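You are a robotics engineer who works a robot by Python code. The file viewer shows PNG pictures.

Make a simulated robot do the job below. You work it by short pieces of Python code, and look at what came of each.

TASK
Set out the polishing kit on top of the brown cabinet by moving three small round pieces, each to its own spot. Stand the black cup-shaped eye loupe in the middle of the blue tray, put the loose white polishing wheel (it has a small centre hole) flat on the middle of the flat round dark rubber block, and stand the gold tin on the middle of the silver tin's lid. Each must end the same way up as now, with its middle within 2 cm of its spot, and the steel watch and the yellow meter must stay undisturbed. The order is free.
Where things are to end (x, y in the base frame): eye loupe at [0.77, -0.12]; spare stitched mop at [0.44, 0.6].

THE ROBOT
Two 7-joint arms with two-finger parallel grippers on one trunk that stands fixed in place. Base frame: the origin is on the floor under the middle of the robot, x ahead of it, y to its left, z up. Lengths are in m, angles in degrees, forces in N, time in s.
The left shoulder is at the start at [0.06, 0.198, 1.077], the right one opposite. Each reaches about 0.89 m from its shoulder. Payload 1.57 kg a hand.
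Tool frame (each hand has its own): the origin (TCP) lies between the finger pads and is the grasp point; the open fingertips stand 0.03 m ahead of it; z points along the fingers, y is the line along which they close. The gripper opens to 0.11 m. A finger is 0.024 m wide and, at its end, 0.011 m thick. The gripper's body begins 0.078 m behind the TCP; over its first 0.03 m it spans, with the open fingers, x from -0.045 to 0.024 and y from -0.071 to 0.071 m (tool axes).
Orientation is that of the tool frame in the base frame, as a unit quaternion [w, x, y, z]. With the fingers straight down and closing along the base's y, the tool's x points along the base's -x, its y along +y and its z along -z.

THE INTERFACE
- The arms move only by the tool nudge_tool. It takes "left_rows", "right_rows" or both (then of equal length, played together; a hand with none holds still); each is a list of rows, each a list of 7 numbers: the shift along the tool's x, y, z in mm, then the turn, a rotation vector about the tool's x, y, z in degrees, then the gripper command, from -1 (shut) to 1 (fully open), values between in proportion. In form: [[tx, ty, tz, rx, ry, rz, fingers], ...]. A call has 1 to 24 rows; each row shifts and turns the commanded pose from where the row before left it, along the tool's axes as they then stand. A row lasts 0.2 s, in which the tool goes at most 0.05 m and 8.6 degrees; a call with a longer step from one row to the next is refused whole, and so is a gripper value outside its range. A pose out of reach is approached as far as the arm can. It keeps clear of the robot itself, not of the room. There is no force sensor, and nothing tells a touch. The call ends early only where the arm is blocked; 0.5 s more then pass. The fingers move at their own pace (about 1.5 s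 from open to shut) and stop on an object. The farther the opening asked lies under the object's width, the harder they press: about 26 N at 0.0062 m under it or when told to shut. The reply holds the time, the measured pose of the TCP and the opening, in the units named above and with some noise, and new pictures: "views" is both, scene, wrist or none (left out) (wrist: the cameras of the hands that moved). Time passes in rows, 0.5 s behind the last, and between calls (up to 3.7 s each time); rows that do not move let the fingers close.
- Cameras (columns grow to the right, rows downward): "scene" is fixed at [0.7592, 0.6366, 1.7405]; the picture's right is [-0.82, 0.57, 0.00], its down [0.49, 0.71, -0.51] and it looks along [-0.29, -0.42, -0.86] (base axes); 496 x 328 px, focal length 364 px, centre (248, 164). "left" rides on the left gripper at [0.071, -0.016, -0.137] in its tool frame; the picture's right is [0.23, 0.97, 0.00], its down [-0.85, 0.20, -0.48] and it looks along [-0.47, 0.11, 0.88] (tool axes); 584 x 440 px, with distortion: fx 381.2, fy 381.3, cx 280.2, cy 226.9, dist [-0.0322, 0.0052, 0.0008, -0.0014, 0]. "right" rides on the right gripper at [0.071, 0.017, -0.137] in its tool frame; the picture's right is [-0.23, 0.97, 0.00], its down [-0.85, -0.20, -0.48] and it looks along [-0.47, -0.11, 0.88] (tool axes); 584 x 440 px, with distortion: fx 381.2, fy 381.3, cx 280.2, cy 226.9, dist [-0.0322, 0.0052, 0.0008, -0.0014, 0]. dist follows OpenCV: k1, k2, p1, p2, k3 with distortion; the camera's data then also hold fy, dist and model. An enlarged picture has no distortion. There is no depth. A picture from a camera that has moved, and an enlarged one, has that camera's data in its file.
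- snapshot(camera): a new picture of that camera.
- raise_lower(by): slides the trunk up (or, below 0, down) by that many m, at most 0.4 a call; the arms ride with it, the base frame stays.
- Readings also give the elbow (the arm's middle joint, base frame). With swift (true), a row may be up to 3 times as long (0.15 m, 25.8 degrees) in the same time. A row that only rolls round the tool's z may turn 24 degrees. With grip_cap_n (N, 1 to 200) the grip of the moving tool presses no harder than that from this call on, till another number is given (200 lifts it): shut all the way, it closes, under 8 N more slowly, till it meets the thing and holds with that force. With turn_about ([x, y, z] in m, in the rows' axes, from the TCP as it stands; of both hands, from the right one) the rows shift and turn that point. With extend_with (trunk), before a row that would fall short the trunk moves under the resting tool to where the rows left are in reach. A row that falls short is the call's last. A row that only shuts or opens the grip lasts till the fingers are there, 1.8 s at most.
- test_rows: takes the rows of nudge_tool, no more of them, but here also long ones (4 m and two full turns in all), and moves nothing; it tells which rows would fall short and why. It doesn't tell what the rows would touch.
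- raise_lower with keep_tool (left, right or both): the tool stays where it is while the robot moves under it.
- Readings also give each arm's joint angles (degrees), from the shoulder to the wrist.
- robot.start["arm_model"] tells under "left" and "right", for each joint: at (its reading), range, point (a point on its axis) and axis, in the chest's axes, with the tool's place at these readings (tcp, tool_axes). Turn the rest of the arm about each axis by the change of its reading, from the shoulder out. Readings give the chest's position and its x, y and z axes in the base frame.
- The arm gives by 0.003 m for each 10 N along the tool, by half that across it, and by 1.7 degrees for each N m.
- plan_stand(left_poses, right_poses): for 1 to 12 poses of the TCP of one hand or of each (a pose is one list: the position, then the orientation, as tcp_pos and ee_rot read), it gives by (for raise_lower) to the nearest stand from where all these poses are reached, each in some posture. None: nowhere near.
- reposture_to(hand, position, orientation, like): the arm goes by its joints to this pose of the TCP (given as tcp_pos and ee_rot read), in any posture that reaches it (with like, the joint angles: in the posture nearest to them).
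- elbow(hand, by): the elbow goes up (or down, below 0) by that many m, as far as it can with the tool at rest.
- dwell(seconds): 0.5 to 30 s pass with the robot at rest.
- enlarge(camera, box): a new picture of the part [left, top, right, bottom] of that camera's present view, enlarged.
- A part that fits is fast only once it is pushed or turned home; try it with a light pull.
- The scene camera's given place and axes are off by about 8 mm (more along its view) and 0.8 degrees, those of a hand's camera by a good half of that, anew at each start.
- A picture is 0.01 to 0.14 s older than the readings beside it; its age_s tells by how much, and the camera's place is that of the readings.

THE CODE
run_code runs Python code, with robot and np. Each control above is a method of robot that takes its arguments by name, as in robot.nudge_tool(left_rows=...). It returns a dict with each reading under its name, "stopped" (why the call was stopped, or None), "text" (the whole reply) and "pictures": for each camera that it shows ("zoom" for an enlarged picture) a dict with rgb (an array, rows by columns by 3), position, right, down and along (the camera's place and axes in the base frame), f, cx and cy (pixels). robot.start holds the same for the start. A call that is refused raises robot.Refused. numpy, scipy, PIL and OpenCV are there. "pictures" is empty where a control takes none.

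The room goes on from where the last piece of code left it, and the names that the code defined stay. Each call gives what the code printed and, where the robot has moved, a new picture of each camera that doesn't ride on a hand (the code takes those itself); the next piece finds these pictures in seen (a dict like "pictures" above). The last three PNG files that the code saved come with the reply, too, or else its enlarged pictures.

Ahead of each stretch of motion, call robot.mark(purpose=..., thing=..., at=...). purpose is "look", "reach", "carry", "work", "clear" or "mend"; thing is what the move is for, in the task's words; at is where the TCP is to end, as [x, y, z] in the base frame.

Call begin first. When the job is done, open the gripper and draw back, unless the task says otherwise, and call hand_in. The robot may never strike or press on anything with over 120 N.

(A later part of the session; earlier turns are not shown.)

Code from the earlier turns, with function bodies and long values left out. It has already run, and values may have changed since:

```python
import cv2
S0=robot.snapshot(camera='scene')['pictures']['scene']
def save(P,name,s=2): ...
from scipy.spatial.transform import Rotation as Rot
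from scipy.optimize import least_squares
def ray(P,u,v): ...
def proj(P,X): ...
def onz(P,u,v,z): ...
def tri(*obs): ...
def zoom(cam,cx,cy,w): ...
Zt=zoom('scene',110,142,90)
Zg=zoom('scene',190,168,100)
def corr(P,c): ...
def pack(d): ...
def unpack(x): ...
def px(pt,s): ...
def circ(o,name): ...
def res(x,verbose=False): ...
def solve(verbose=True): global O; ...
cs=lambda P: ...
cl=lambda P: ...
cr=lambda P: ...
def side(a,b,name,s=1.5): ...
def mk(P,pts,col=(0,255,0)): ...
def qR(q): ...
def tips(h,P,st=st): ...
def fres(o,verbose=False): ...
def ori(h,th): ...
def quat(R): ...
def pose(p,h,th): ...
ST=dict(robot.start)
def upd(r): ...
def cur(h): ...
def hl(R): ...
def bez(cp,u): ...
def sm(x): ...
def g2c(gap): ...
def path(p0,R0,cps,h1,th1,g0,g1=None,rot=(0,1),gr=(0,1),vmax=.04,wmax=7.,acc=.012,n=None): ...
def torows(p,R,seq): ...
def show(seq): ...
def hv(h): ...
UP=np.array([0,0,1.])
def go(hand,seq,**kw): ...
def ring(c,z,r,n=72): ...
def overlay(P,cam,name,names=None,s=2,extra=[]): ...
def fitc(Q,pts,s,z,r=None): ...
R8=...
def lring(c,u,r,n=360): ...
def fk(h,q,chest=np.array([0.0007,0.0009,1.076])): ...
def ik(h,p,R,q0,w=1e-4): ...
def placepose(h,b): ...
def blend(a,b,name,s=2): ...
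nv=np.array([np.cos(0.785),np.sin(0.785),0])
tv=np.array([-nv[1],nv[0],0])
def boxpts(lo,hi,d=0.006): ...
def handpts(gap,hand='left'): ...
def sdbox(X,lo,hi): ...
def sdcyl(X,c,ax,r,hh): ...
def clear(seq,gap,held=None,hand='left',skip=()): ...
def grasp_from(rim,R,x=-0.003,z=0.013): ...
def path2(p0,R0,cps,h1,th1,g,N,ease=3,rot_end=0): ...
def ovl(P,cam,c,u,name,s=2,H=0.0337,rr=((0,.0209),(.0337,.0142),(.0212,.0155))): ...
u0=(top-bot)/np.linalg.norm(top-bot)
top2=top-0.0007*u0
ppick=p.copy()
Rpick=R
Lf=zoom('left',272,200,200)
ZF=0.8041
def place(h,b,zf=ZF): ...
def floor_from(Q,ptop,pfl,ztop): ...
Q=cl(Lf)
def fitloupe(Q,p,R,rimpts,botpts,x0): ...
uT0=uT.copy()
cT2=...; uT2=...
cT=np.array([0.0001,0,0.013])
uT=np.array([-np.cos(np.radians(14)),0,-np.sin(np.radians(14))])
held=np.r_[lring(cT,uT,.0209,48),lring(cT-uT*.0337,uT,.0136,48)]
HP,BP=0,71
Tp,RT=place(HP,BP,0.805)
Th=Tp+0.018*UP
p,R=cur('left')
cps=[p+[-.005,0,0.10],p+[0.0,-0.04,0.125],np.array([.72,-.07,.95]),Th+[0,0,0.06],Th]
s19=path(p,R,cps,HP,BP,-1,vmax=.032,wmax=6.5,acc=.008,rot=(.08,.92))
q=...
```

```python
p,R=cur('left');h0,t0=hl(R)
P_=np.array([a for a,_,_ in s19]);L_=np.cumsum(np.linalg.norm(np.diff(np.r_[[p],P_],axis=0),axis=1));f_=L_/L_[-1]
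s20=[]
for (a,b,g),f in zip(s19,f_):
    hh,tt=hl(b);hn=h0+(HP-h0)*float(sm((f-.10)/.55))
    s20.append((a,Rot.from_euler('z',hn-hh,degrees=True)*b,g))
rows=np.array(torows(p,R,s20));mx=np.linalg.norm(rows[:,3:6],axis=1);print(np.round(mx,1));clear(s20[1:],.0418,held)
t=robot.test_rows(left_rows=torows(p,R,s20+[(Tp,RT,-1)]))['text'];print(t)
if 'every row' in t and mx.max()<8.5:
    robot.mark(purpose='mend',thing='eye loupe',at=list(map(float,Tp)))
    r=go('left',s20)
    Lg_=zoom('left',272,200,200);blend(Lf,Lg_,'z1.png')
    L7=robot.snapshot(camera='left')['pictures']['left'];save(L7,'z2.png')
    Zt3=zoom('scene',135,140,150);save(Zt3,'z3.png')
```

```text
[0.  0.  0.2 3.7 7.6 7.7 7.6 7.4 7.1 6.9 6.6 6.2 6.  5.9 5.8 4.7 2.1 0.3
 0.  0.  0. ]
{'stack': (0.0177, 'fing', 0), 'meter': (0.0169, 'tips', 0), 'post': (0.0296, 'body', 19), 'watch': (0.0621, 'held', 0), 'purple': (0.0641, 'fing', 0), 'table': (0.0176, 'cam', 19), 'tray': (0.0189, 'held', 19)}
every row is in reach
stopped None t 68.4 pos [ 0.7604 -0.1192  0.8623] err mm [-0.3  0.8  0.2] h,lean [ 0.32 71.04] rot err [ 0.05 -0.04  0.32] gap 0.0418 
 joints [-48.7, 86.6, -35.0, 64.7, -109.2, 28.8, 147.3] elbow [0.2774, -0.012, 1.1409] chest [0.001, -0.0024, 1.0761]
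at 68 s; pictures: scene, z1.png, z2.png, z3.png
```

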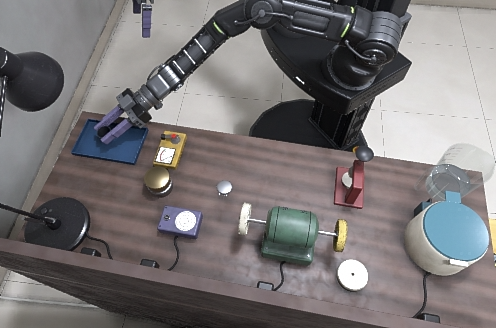

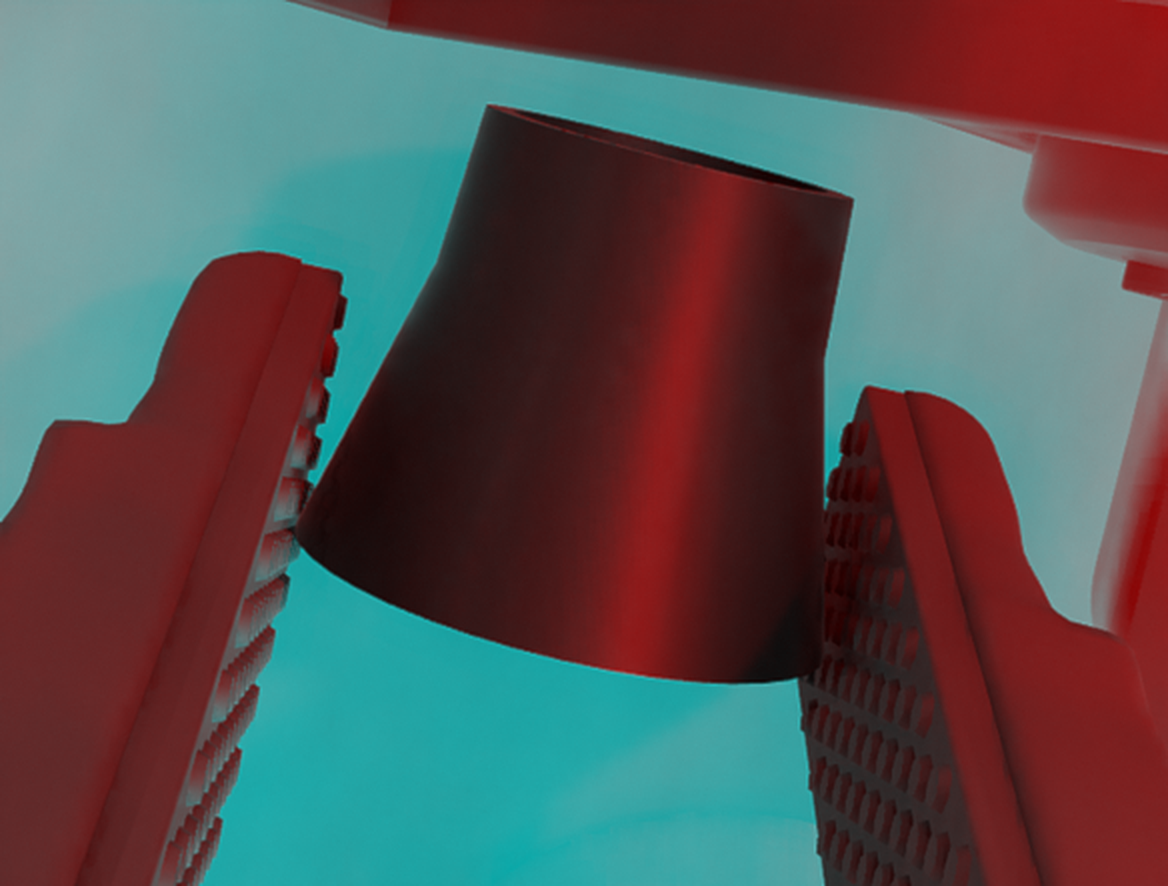

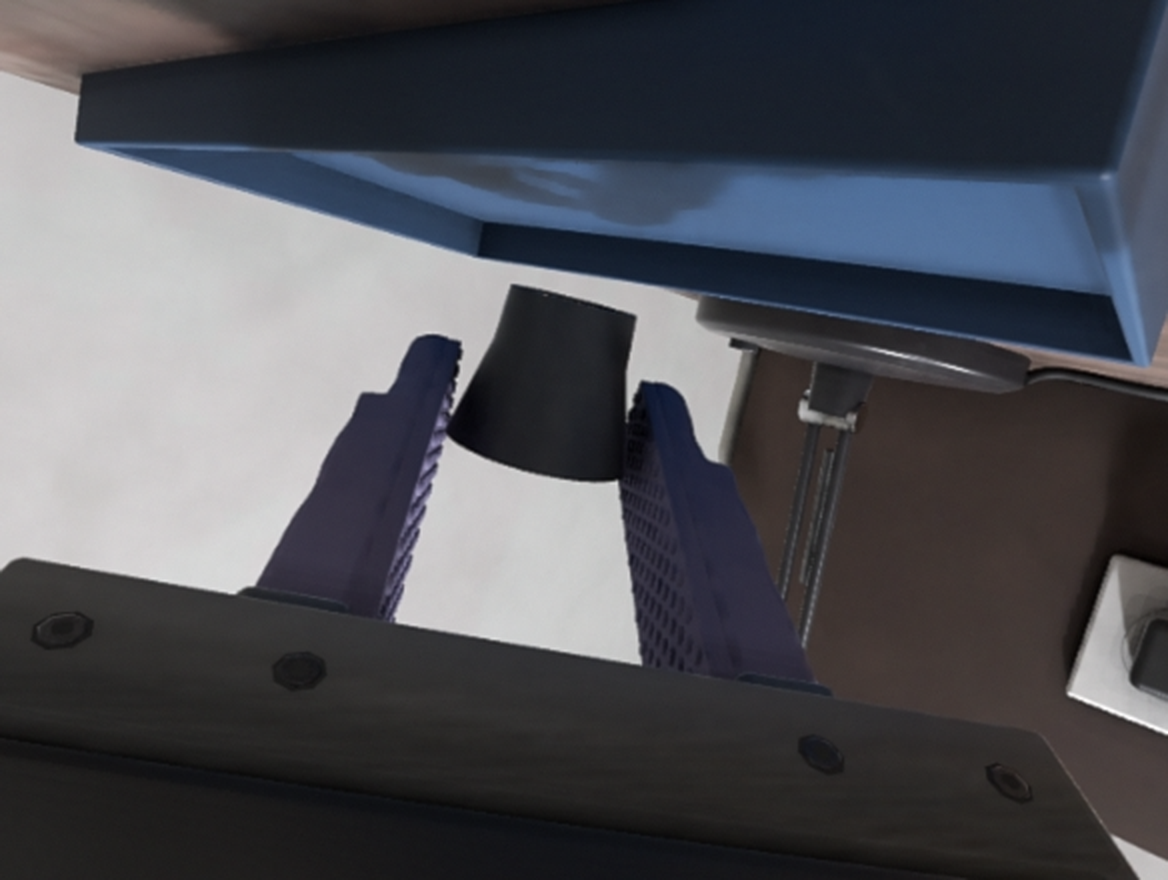

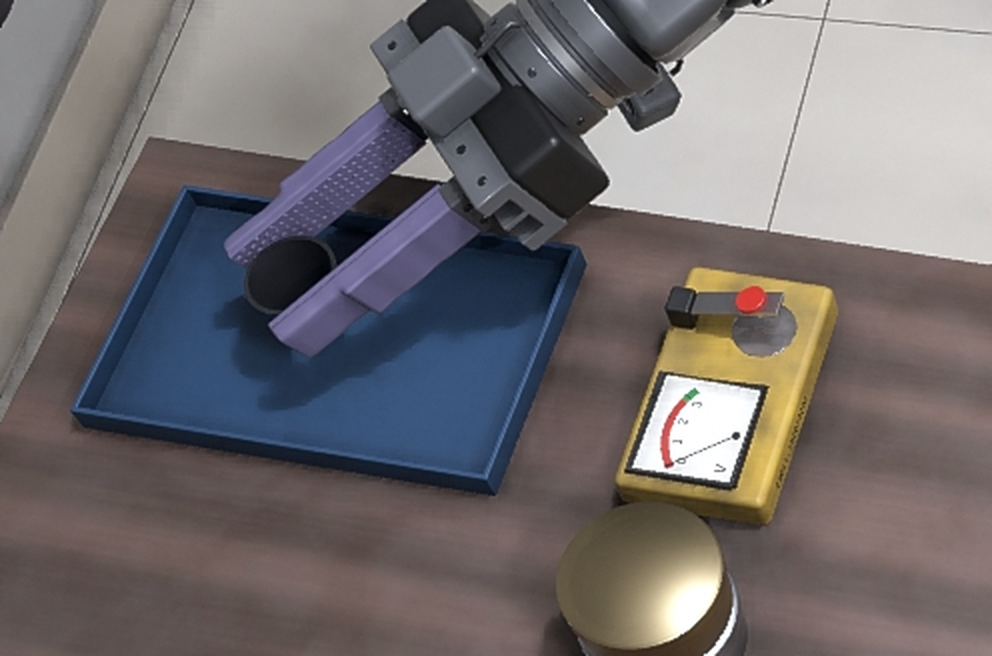

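```python
Q=cl(L7)
tc=[onz(cs(Zt),u/2,v/2,.8167) for u,v in [(251,69),(908,169),(757,556),(63,443)]];print(np.array(tc))
cen=np.mean(tc,0)
def z_at(Q,pt,xy):
    o,d=ray(Q,*px(pt,2));s=(np.array(xy[:2])-o[:2])@d[:2]/(d[:2]@d[:2]);X=o+s*d;return round(X[2],4),np.round((X[:2]-xy[:2])*1000,1)
inner=[c+0.003*(np.sign((cen-c)@nv)*nv+np.sign((cen-c)@tv)*tv) for c in tc]
print('far floor',z_at(Q,(483,222),inner[3]),'far top',z_at(Q,(479,256),inner[3]))
print('right floor',z_at(Q,(1110,297),inner[2]),'right top',z_at(Q,(1136,360),inner[2]))
print('left top',z_at(Q,(76,142),tc[0]),'left bottom',z_at(Q,(82,74),tc[0]))
p,R=cur('left');Hh=p+R.apply(held);print('loupe lowest',Hh[:,2].min(),'bottom centre',p+R.apply(cT-uT*.0337),'near edge seen',z_at(Q,(572,302),p+R.apply(cT-uT*.0337)-[.0136,0,0]))
ovl(Lg_,'l',p+R.apply(cT),R.apply(uT),'z1.png');ovl(Zt3,'s',p+R.apply(cT),R.apply(uT),'z2.png')
```

```text
[[ 0.7949 -0.2356  0.8167]
 [ 0.6544 -0.0957  0.8167]
 [ 0.7449 -0.0043  0.8167]
 [ 0.8858 -0.1447  0.8167]]
far floor (np.float64(0.8043), array([-0. , -1.1])) far top (np.float64(0.816), array([-0. , -0.2]))
right floor (np.float64(0.8039), array([ 5., -6.])) right top (np.float64(0.8153), array([ 0.2, -0.2]))
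left top (np.float64(0.8158), array([-0.3, -0.5])) left bottom (np.float64(0.8009), array([-0.5, -0.9]))
loupe lowest 0.8232307230125897 bottom centre [ 0.7697 -0.1191  0.8244] near edge seen (np.float64(0.8285), array([ 0.1, -1.6]))
at 68 s; pictures: z1.png, z2.png
```

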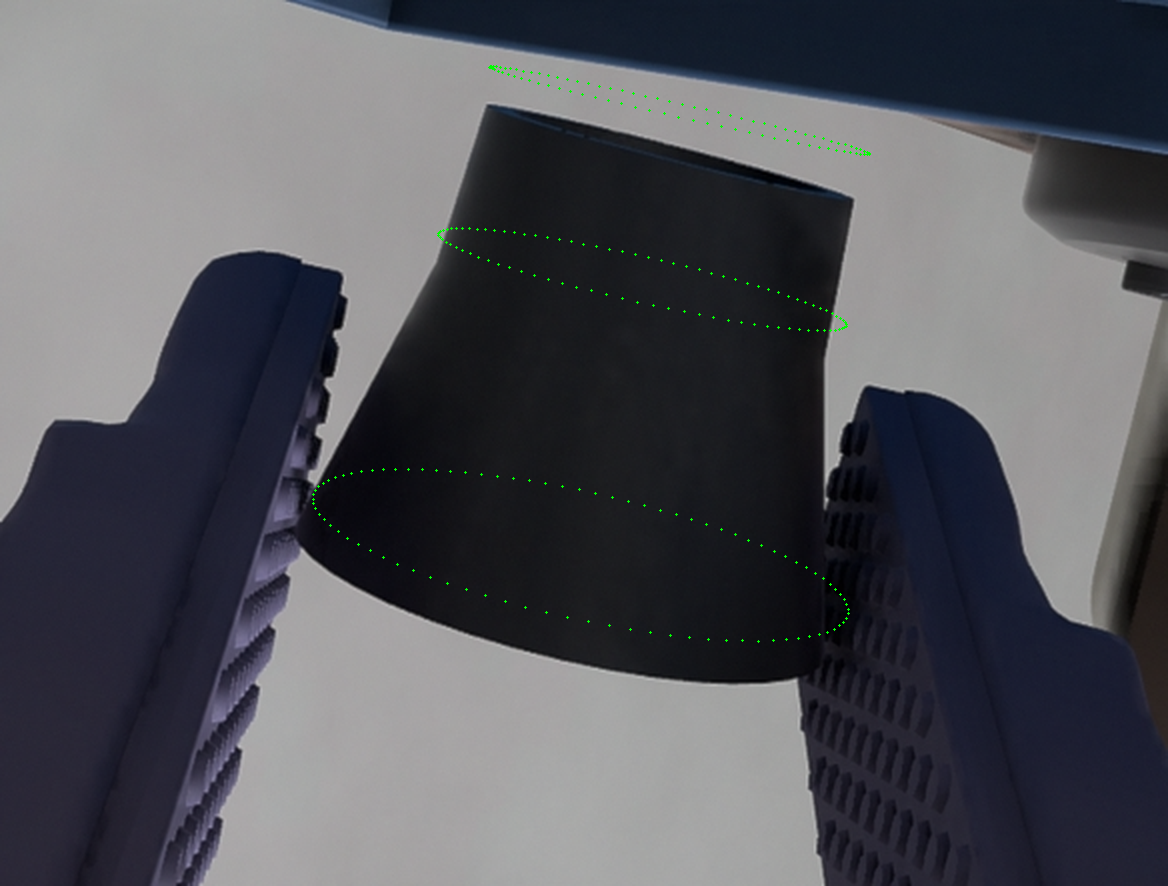

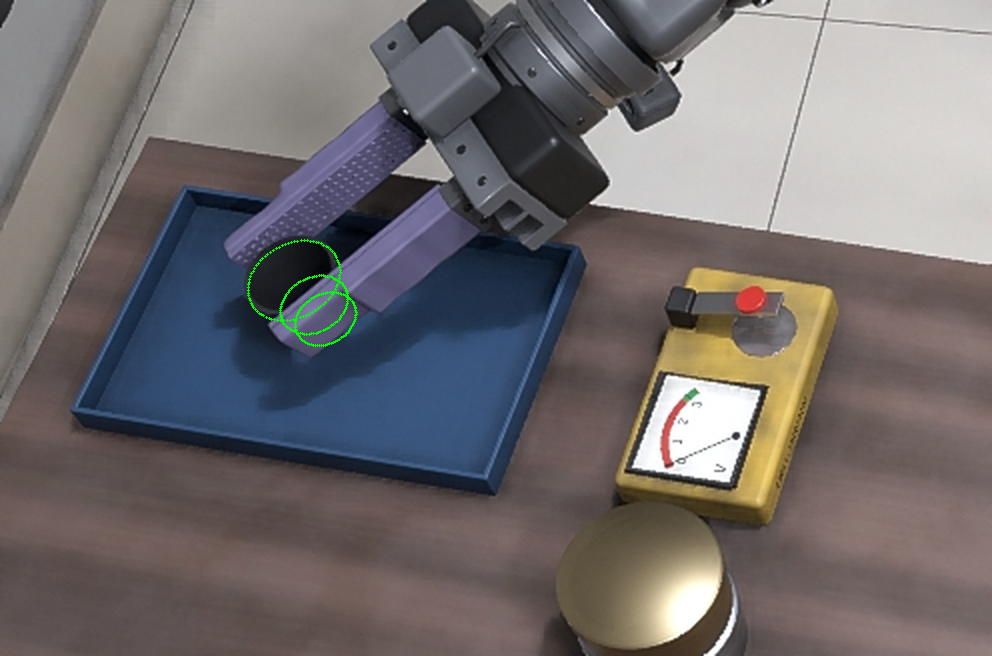

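```python
p,R=cur('left')
Tp=np.array([0.7612,-0.1200,0.8398])
s21=path(p,R,[Tp+0.01*UP,Tp],HP,72,-1,vmax=.007,acc=.003);show(s21);clear(s21,.062)
robot.mark(purpose='mend',thing='eye loupe',at=list(map(float,Tp)))
r=go('left',s21)
Lh=zoom('left',272,200,200);blend(Lg_,Lh,'z1.png')
L8=robot.snapshot(camera='left')['pictures']['left'];save(L8,'z2.png')
Zt4=zoom('scene',135,140,150);save(Zt4,'z3.png')
```

```text
[ 0.7605 -0.1193  0.861 ] [ 0.3 71. ] -1.0
[ 0.7607 -0.1195  0.8573] [ 0.3 71.2] -1.0
[ 0.761  -0.1198  0.8515] [ 0.2 71.5] -1.0
[ 0.7611 -0.1199  0.8465] [ 0.1 71.8] -1.0
[ 0.7612 -0.12    0.8428] [ 0. 72.] -1.0
[ 0.7612 -0.12    0.8406] [ 0. 72.] -1.0
[ 0.7612 -0.12    0.8398] [-0. 72.] -1.0
{'meter': (0.0297, 'body', 6), 'post': (0.011, 'body', 6), 'table': (0.0088, 'cam', 6), 'tray': (0.0144, 'fing', 6)}
stopped None t 69.9 pos [ 0.7619 -0.1211  0.8405] err mm [ 0.7 -1.1  0.7] h,lean [-0.09 72.18] rot err [ 0.07 -0.18 -0.09] gap 0.0418 
 joints [-47.4, 90.1, -34.9, 61.9, -111.1, 30.2, 149.9] elbow [0.2828, -0.0119, 1.1212] chest [0.001, -0.0024, 1.0761]
at 70 s; pictures: scene, z1.png, z2.png, z3.png
```

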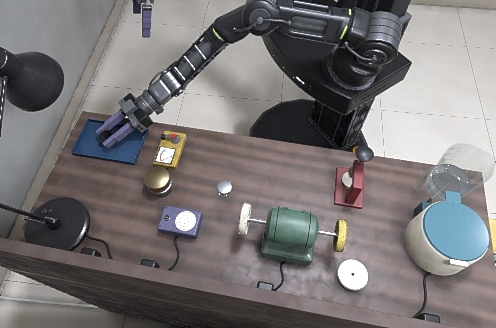

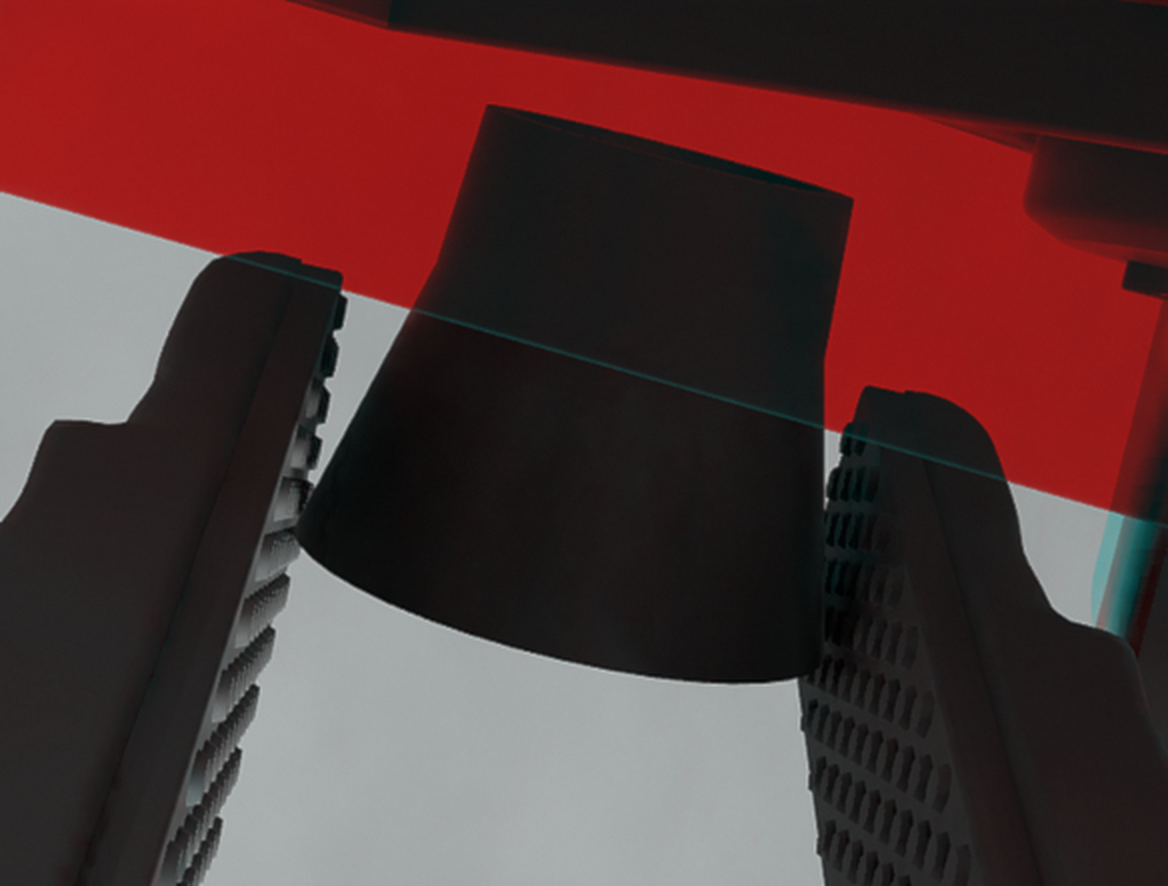

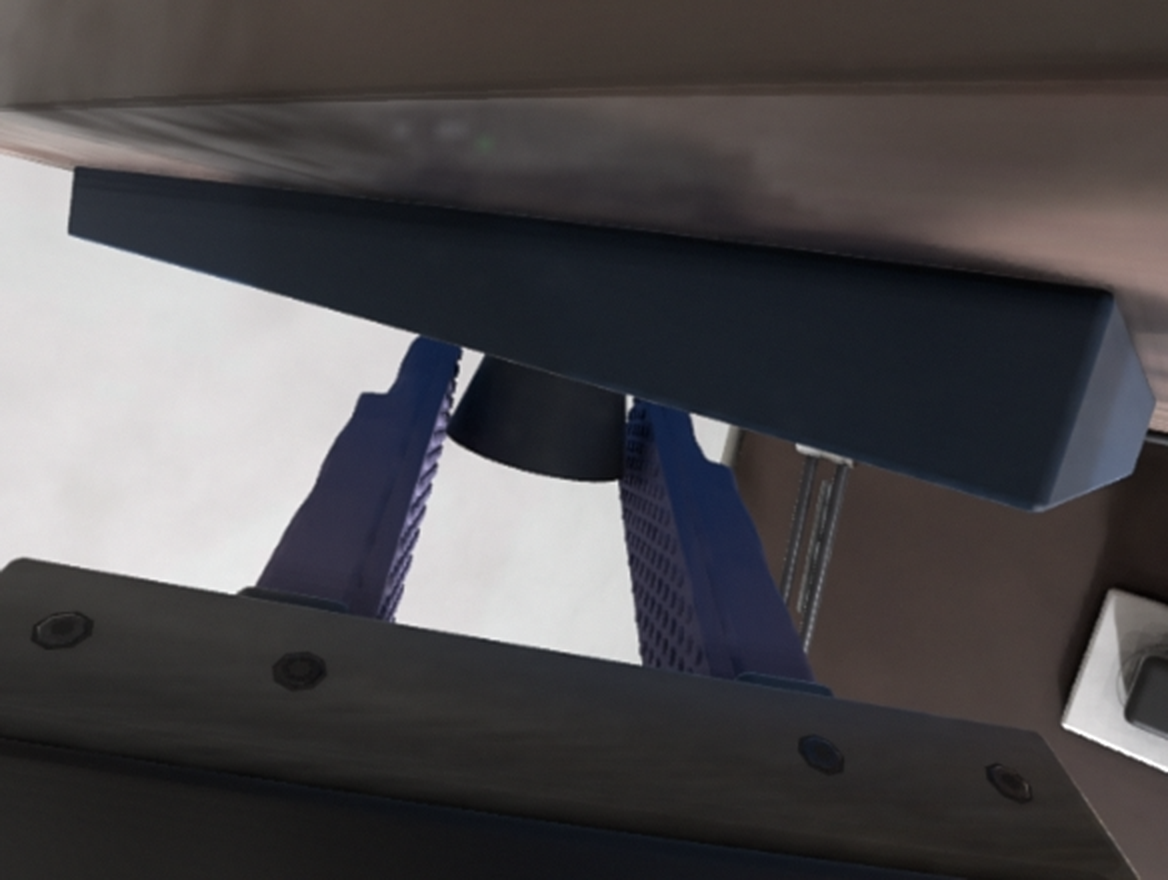

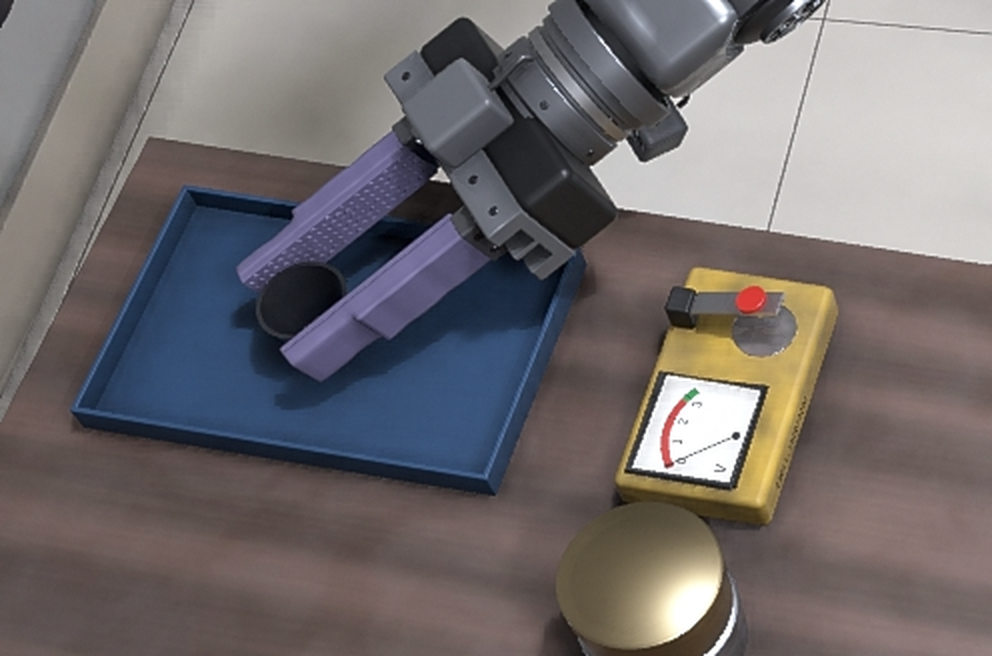

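```python
p,R=cur('left')
B=np.array([0.655,-0.05,0.985])
mv=path(p,R,[p+[-0.01,0,0.07],B+[0.05,-0.035,-0.01],B],2,70,1.0,vmax=.04,acc=.012,rot=(.3,1))
s22=[(p,R,g2c(0.07))]+[(a,b,g2c(0.07) if i<3 else 1.0) for i,(a,b,g) in enumerate(mv)];show(s22);clear(s22,.09)
t=robot.test_rows(left_rows=torows(p,R,s22))['text'];print(t)
if 'every row' in t:
    robot.mark(purpose='clear',thing='eye loupe',at=list(map(float,B)))
    r=go('left',s22)
    Zt5=zoom('scene',110,142,90);save(Zt5,'z1.png')
    L9=robot.snapshot(camera='left')['pictures']['left'];save(L9,'z2.png')
    ovl(Zt5,'s',np.array([.77,-.12,.8042+.0337]),UP+[1e-6,0,0],'z3.png')
```

```text
[ 0.7619 -0.1211  0.8405] [-0.1 72.2] 0.27
[ 0.7609 -0.121   0.8466] [-0.1 72.2] 0.27
[ 0.7574 -0.1199  0.863 ] [-0.1 72.2] 0.27
[ 0.749  -0.1155  0.8888] [-0.1 72.2] 0.27
[ 0.7334 -0.1055  0.9203] [ 0.1 72. ] 1.0
[ 0.714  -0.0921  0.947 ] [ 0.7 71.3] 1.0
[ 0.6952 -0.0786  0.9651] [ 1.3 70.7] 1.0
[ 0.6788 -0.0669  0.9761] [ 1.8 70.3] 1.0
[ 0.6662 -0.0579  0.9819] [ 1.9 70.1] 1.0
[ 0.6581 -0.0522  0.9843] [ 2. 70.] 1.0
[ 0.655 -0.05   0.985] [ 2. 70.] 1.0
{'meter': (0.0306, 'body', 0), 'post': (0.0121, 'body', 0), 'table': (0.0089, 'cam', 0), 'tray': (0.0109, 'tips', 0)}
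every row is in reach
stopped None t 73.1 pos [ 0.6544 -0.0489  0.9848] err mm [-0.6  1.1 -0.2] h,lean [ 1.88 70.12] rot err [ 0.09 -0.11 -0.12] gap 0.1095 
 joints [-66.0, 56.4, -40.2, 106.1, -122.5, 32.0, 158.2] elbow [0.1967, 0.0253, 1.2979] chest [0.0015, -0.0012, 1.0769]
at 73 s; pictures: scene, z1.png, z2.png, z3.png
```

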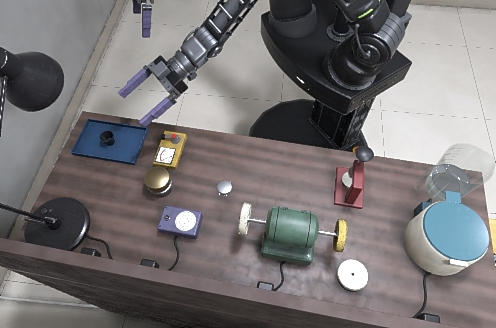

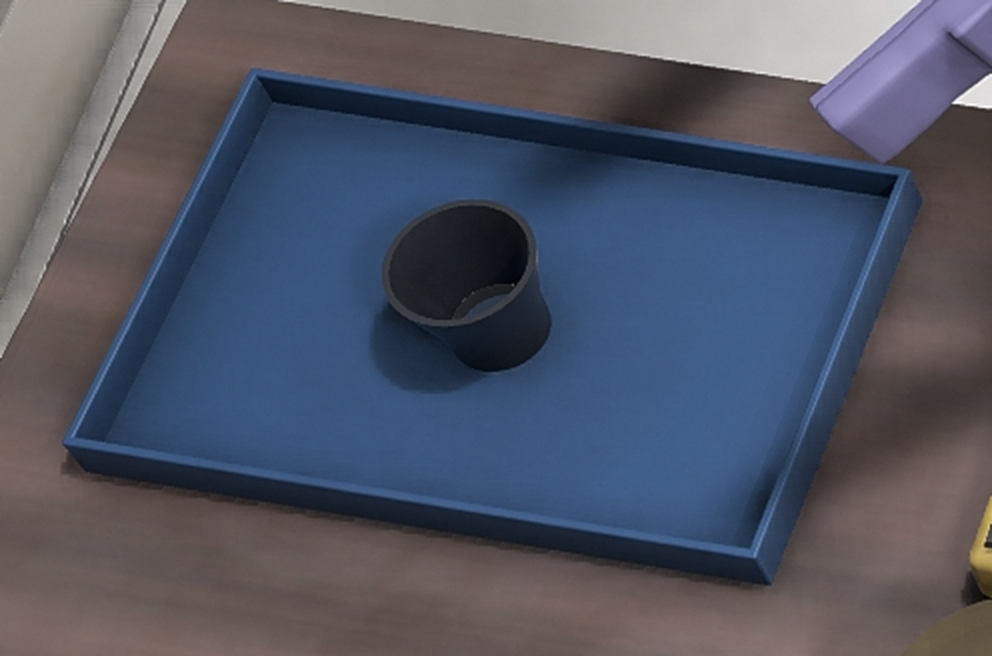

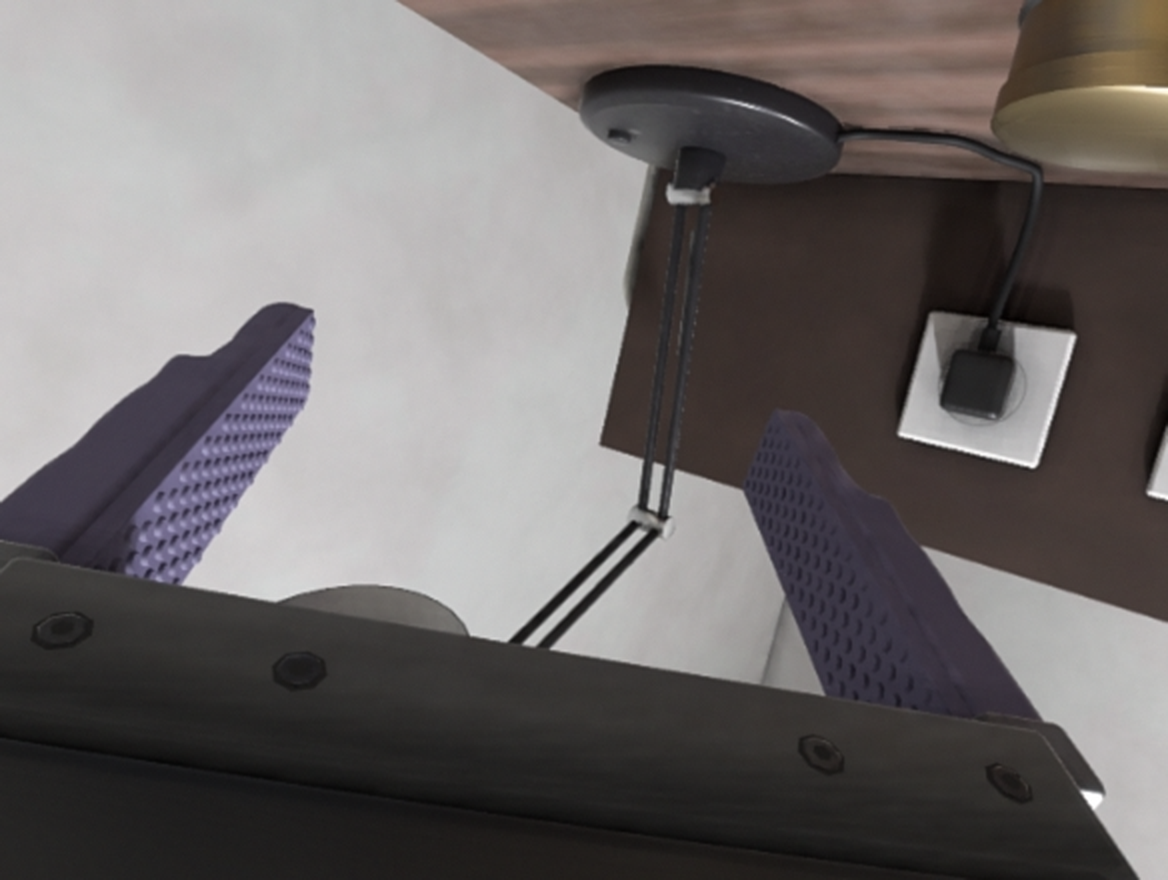

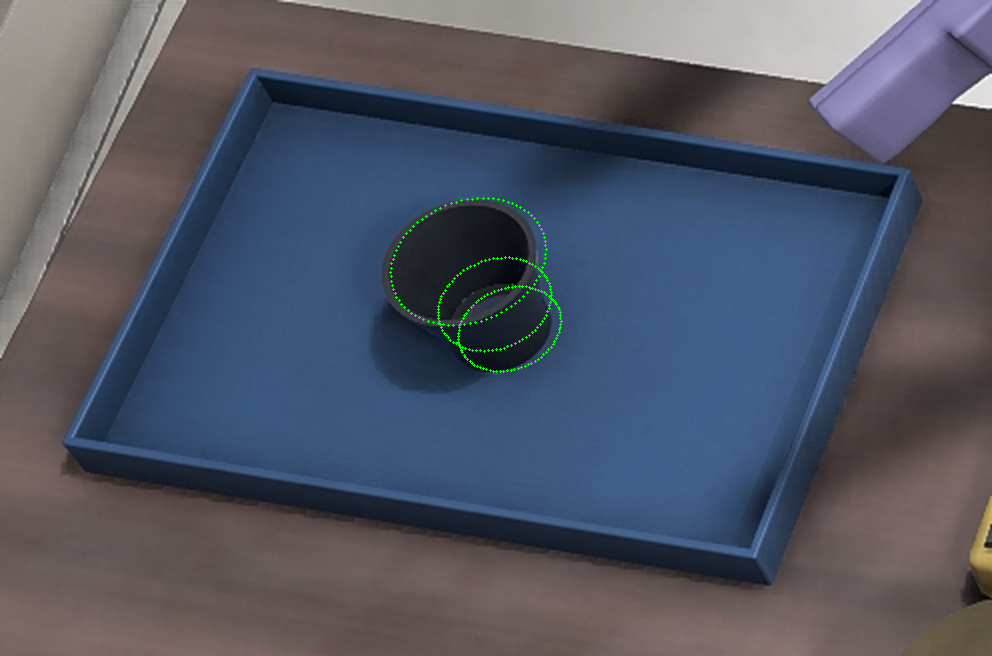

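```python
print('loupe',fitc(cs(Zt5),[(472,200),(383,272),(538,252),(447,326)],2,.8379))
Sf=robot.snapshot(camera='scene')['pictures']['scene'];blend(S0,Sf,'z1.png',2.5)
Zg4=zoom('scene',190,168,100);blend(Zg,Zg4,'z2.png')
Zb2=zoom('scene',345,262,100);overlay(Zb2,'s','z3.png',[],extra=[(O['block'][:2],.8236,.0361),(O['block'][:2],.8236,.004)])
print('gold',fitc(cs(Zg4),[(180,311),(41,437),(292,405),(155,531)],2,.8622),'silver',O['silver'][:2])
print('meter shift px',cv2.phaseCorrelate(*[cv2.cvtColor(P['rgb'][10:140,80:200],cv2.COLOR_RGB2GRAY).astype(np.float32) for P in (Zg,Zg4)]))
print('watch shift px',cv2.phaseCorrelate(*[cv2.cvtColor(P['rgb'][210:315,365:470],cv2.COLOR_RGB2GRAY).astype(np.float32) for P in (Zg,Zg4)]),'mm/px',1000*1.05/Zg['f'])
```

```text
loupe (array([ 0.7719, -0.1207,  0.0208]), array([-0.07,  0.07,  0.07, -0.07]))
gold (array([0.7134, 0.1048, 0.0344]), array([-0.09,  0.1 ,  0.1 , -0.1 ])) silver [0.7136 0.1054]
meter shift px ((-0.14982573433960766, 0.42719830493089717), 0.9840191325434932)
watch shift px ((0.03399832742107378, -0.004508411357988962), 0.9998331905351582) mm/px 0.581653002437403
at 73 s; pictures: z1.png, z2.png, z3.png
```

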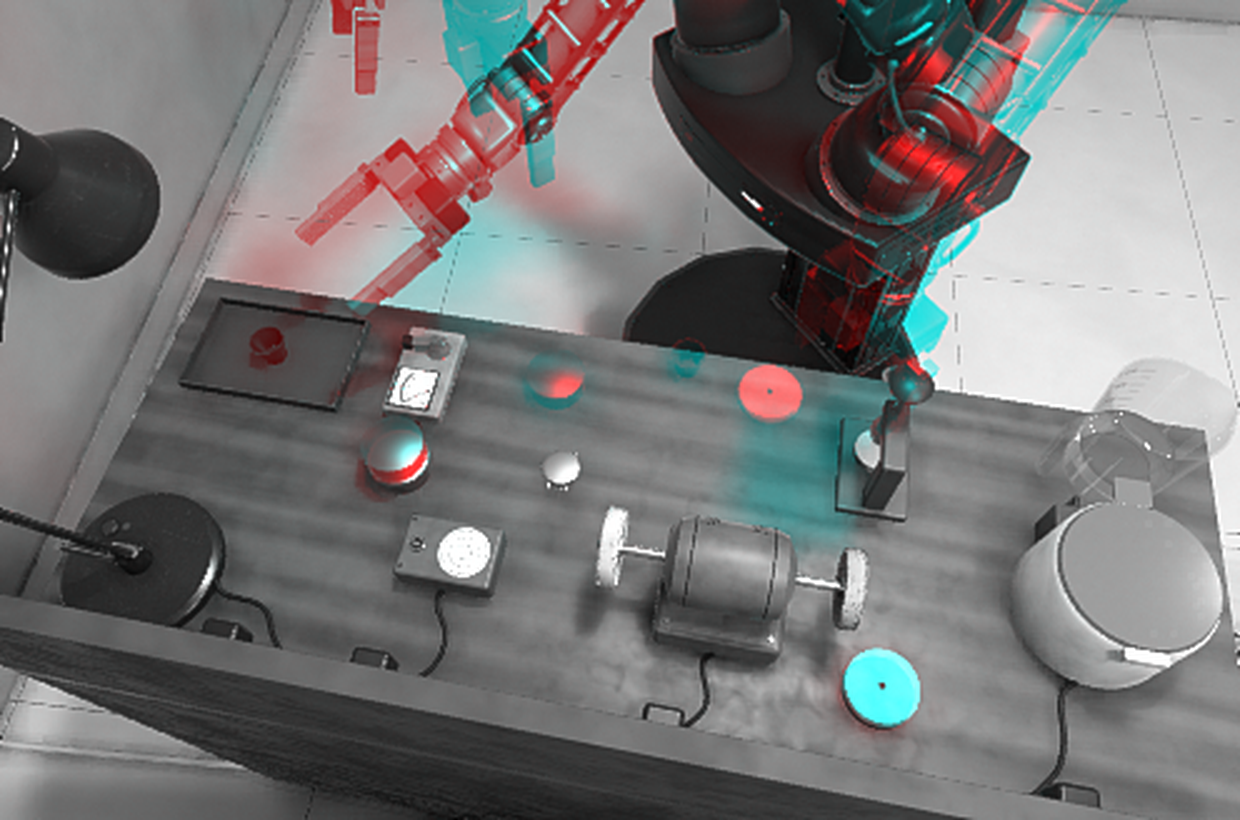

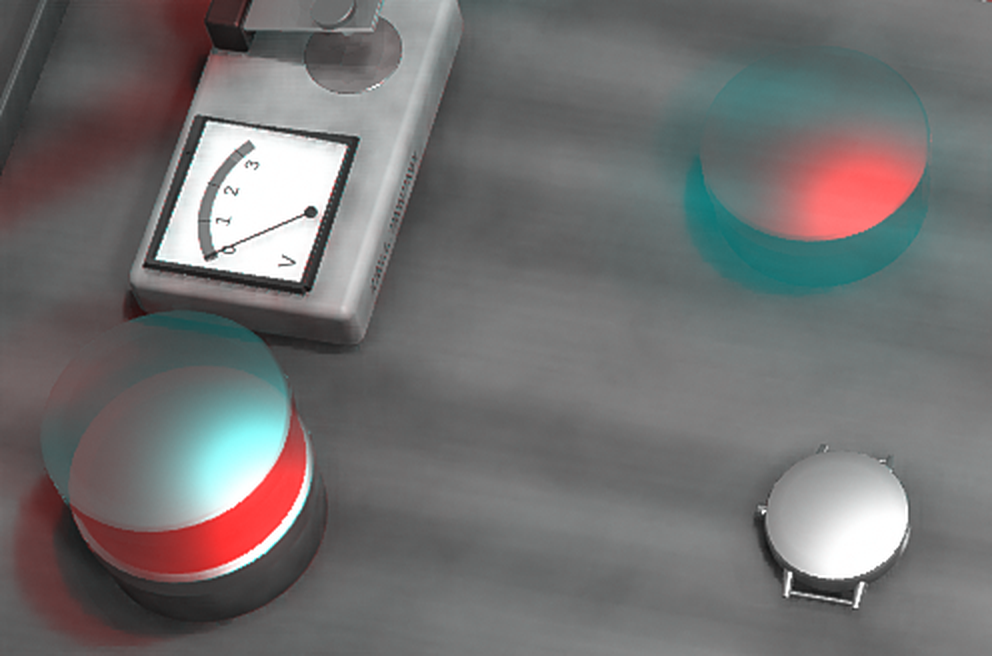

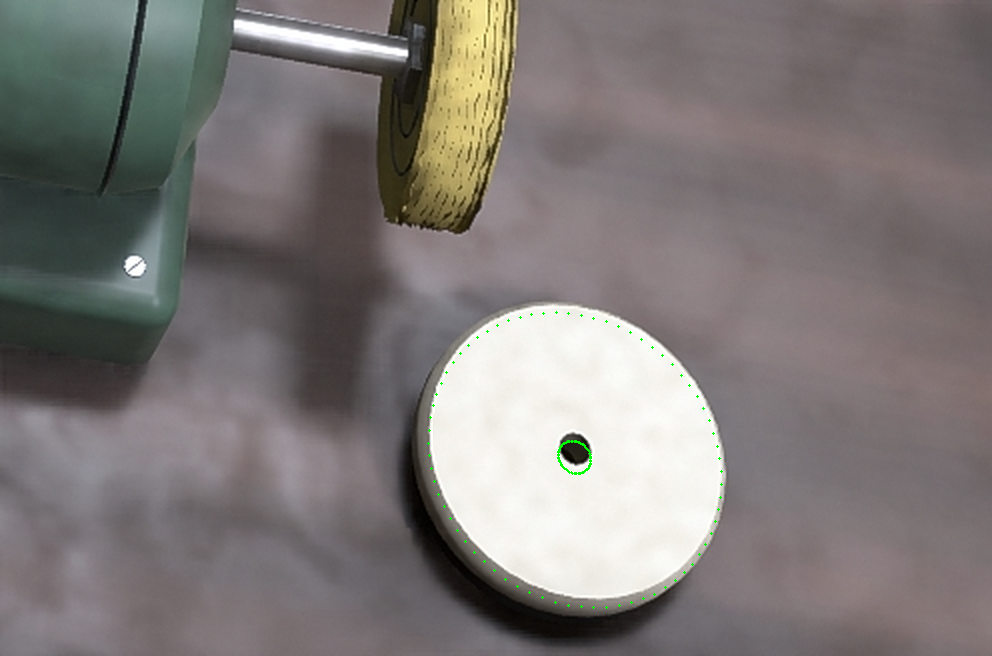

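Request:
hand_in()

```text
Handed in.
```

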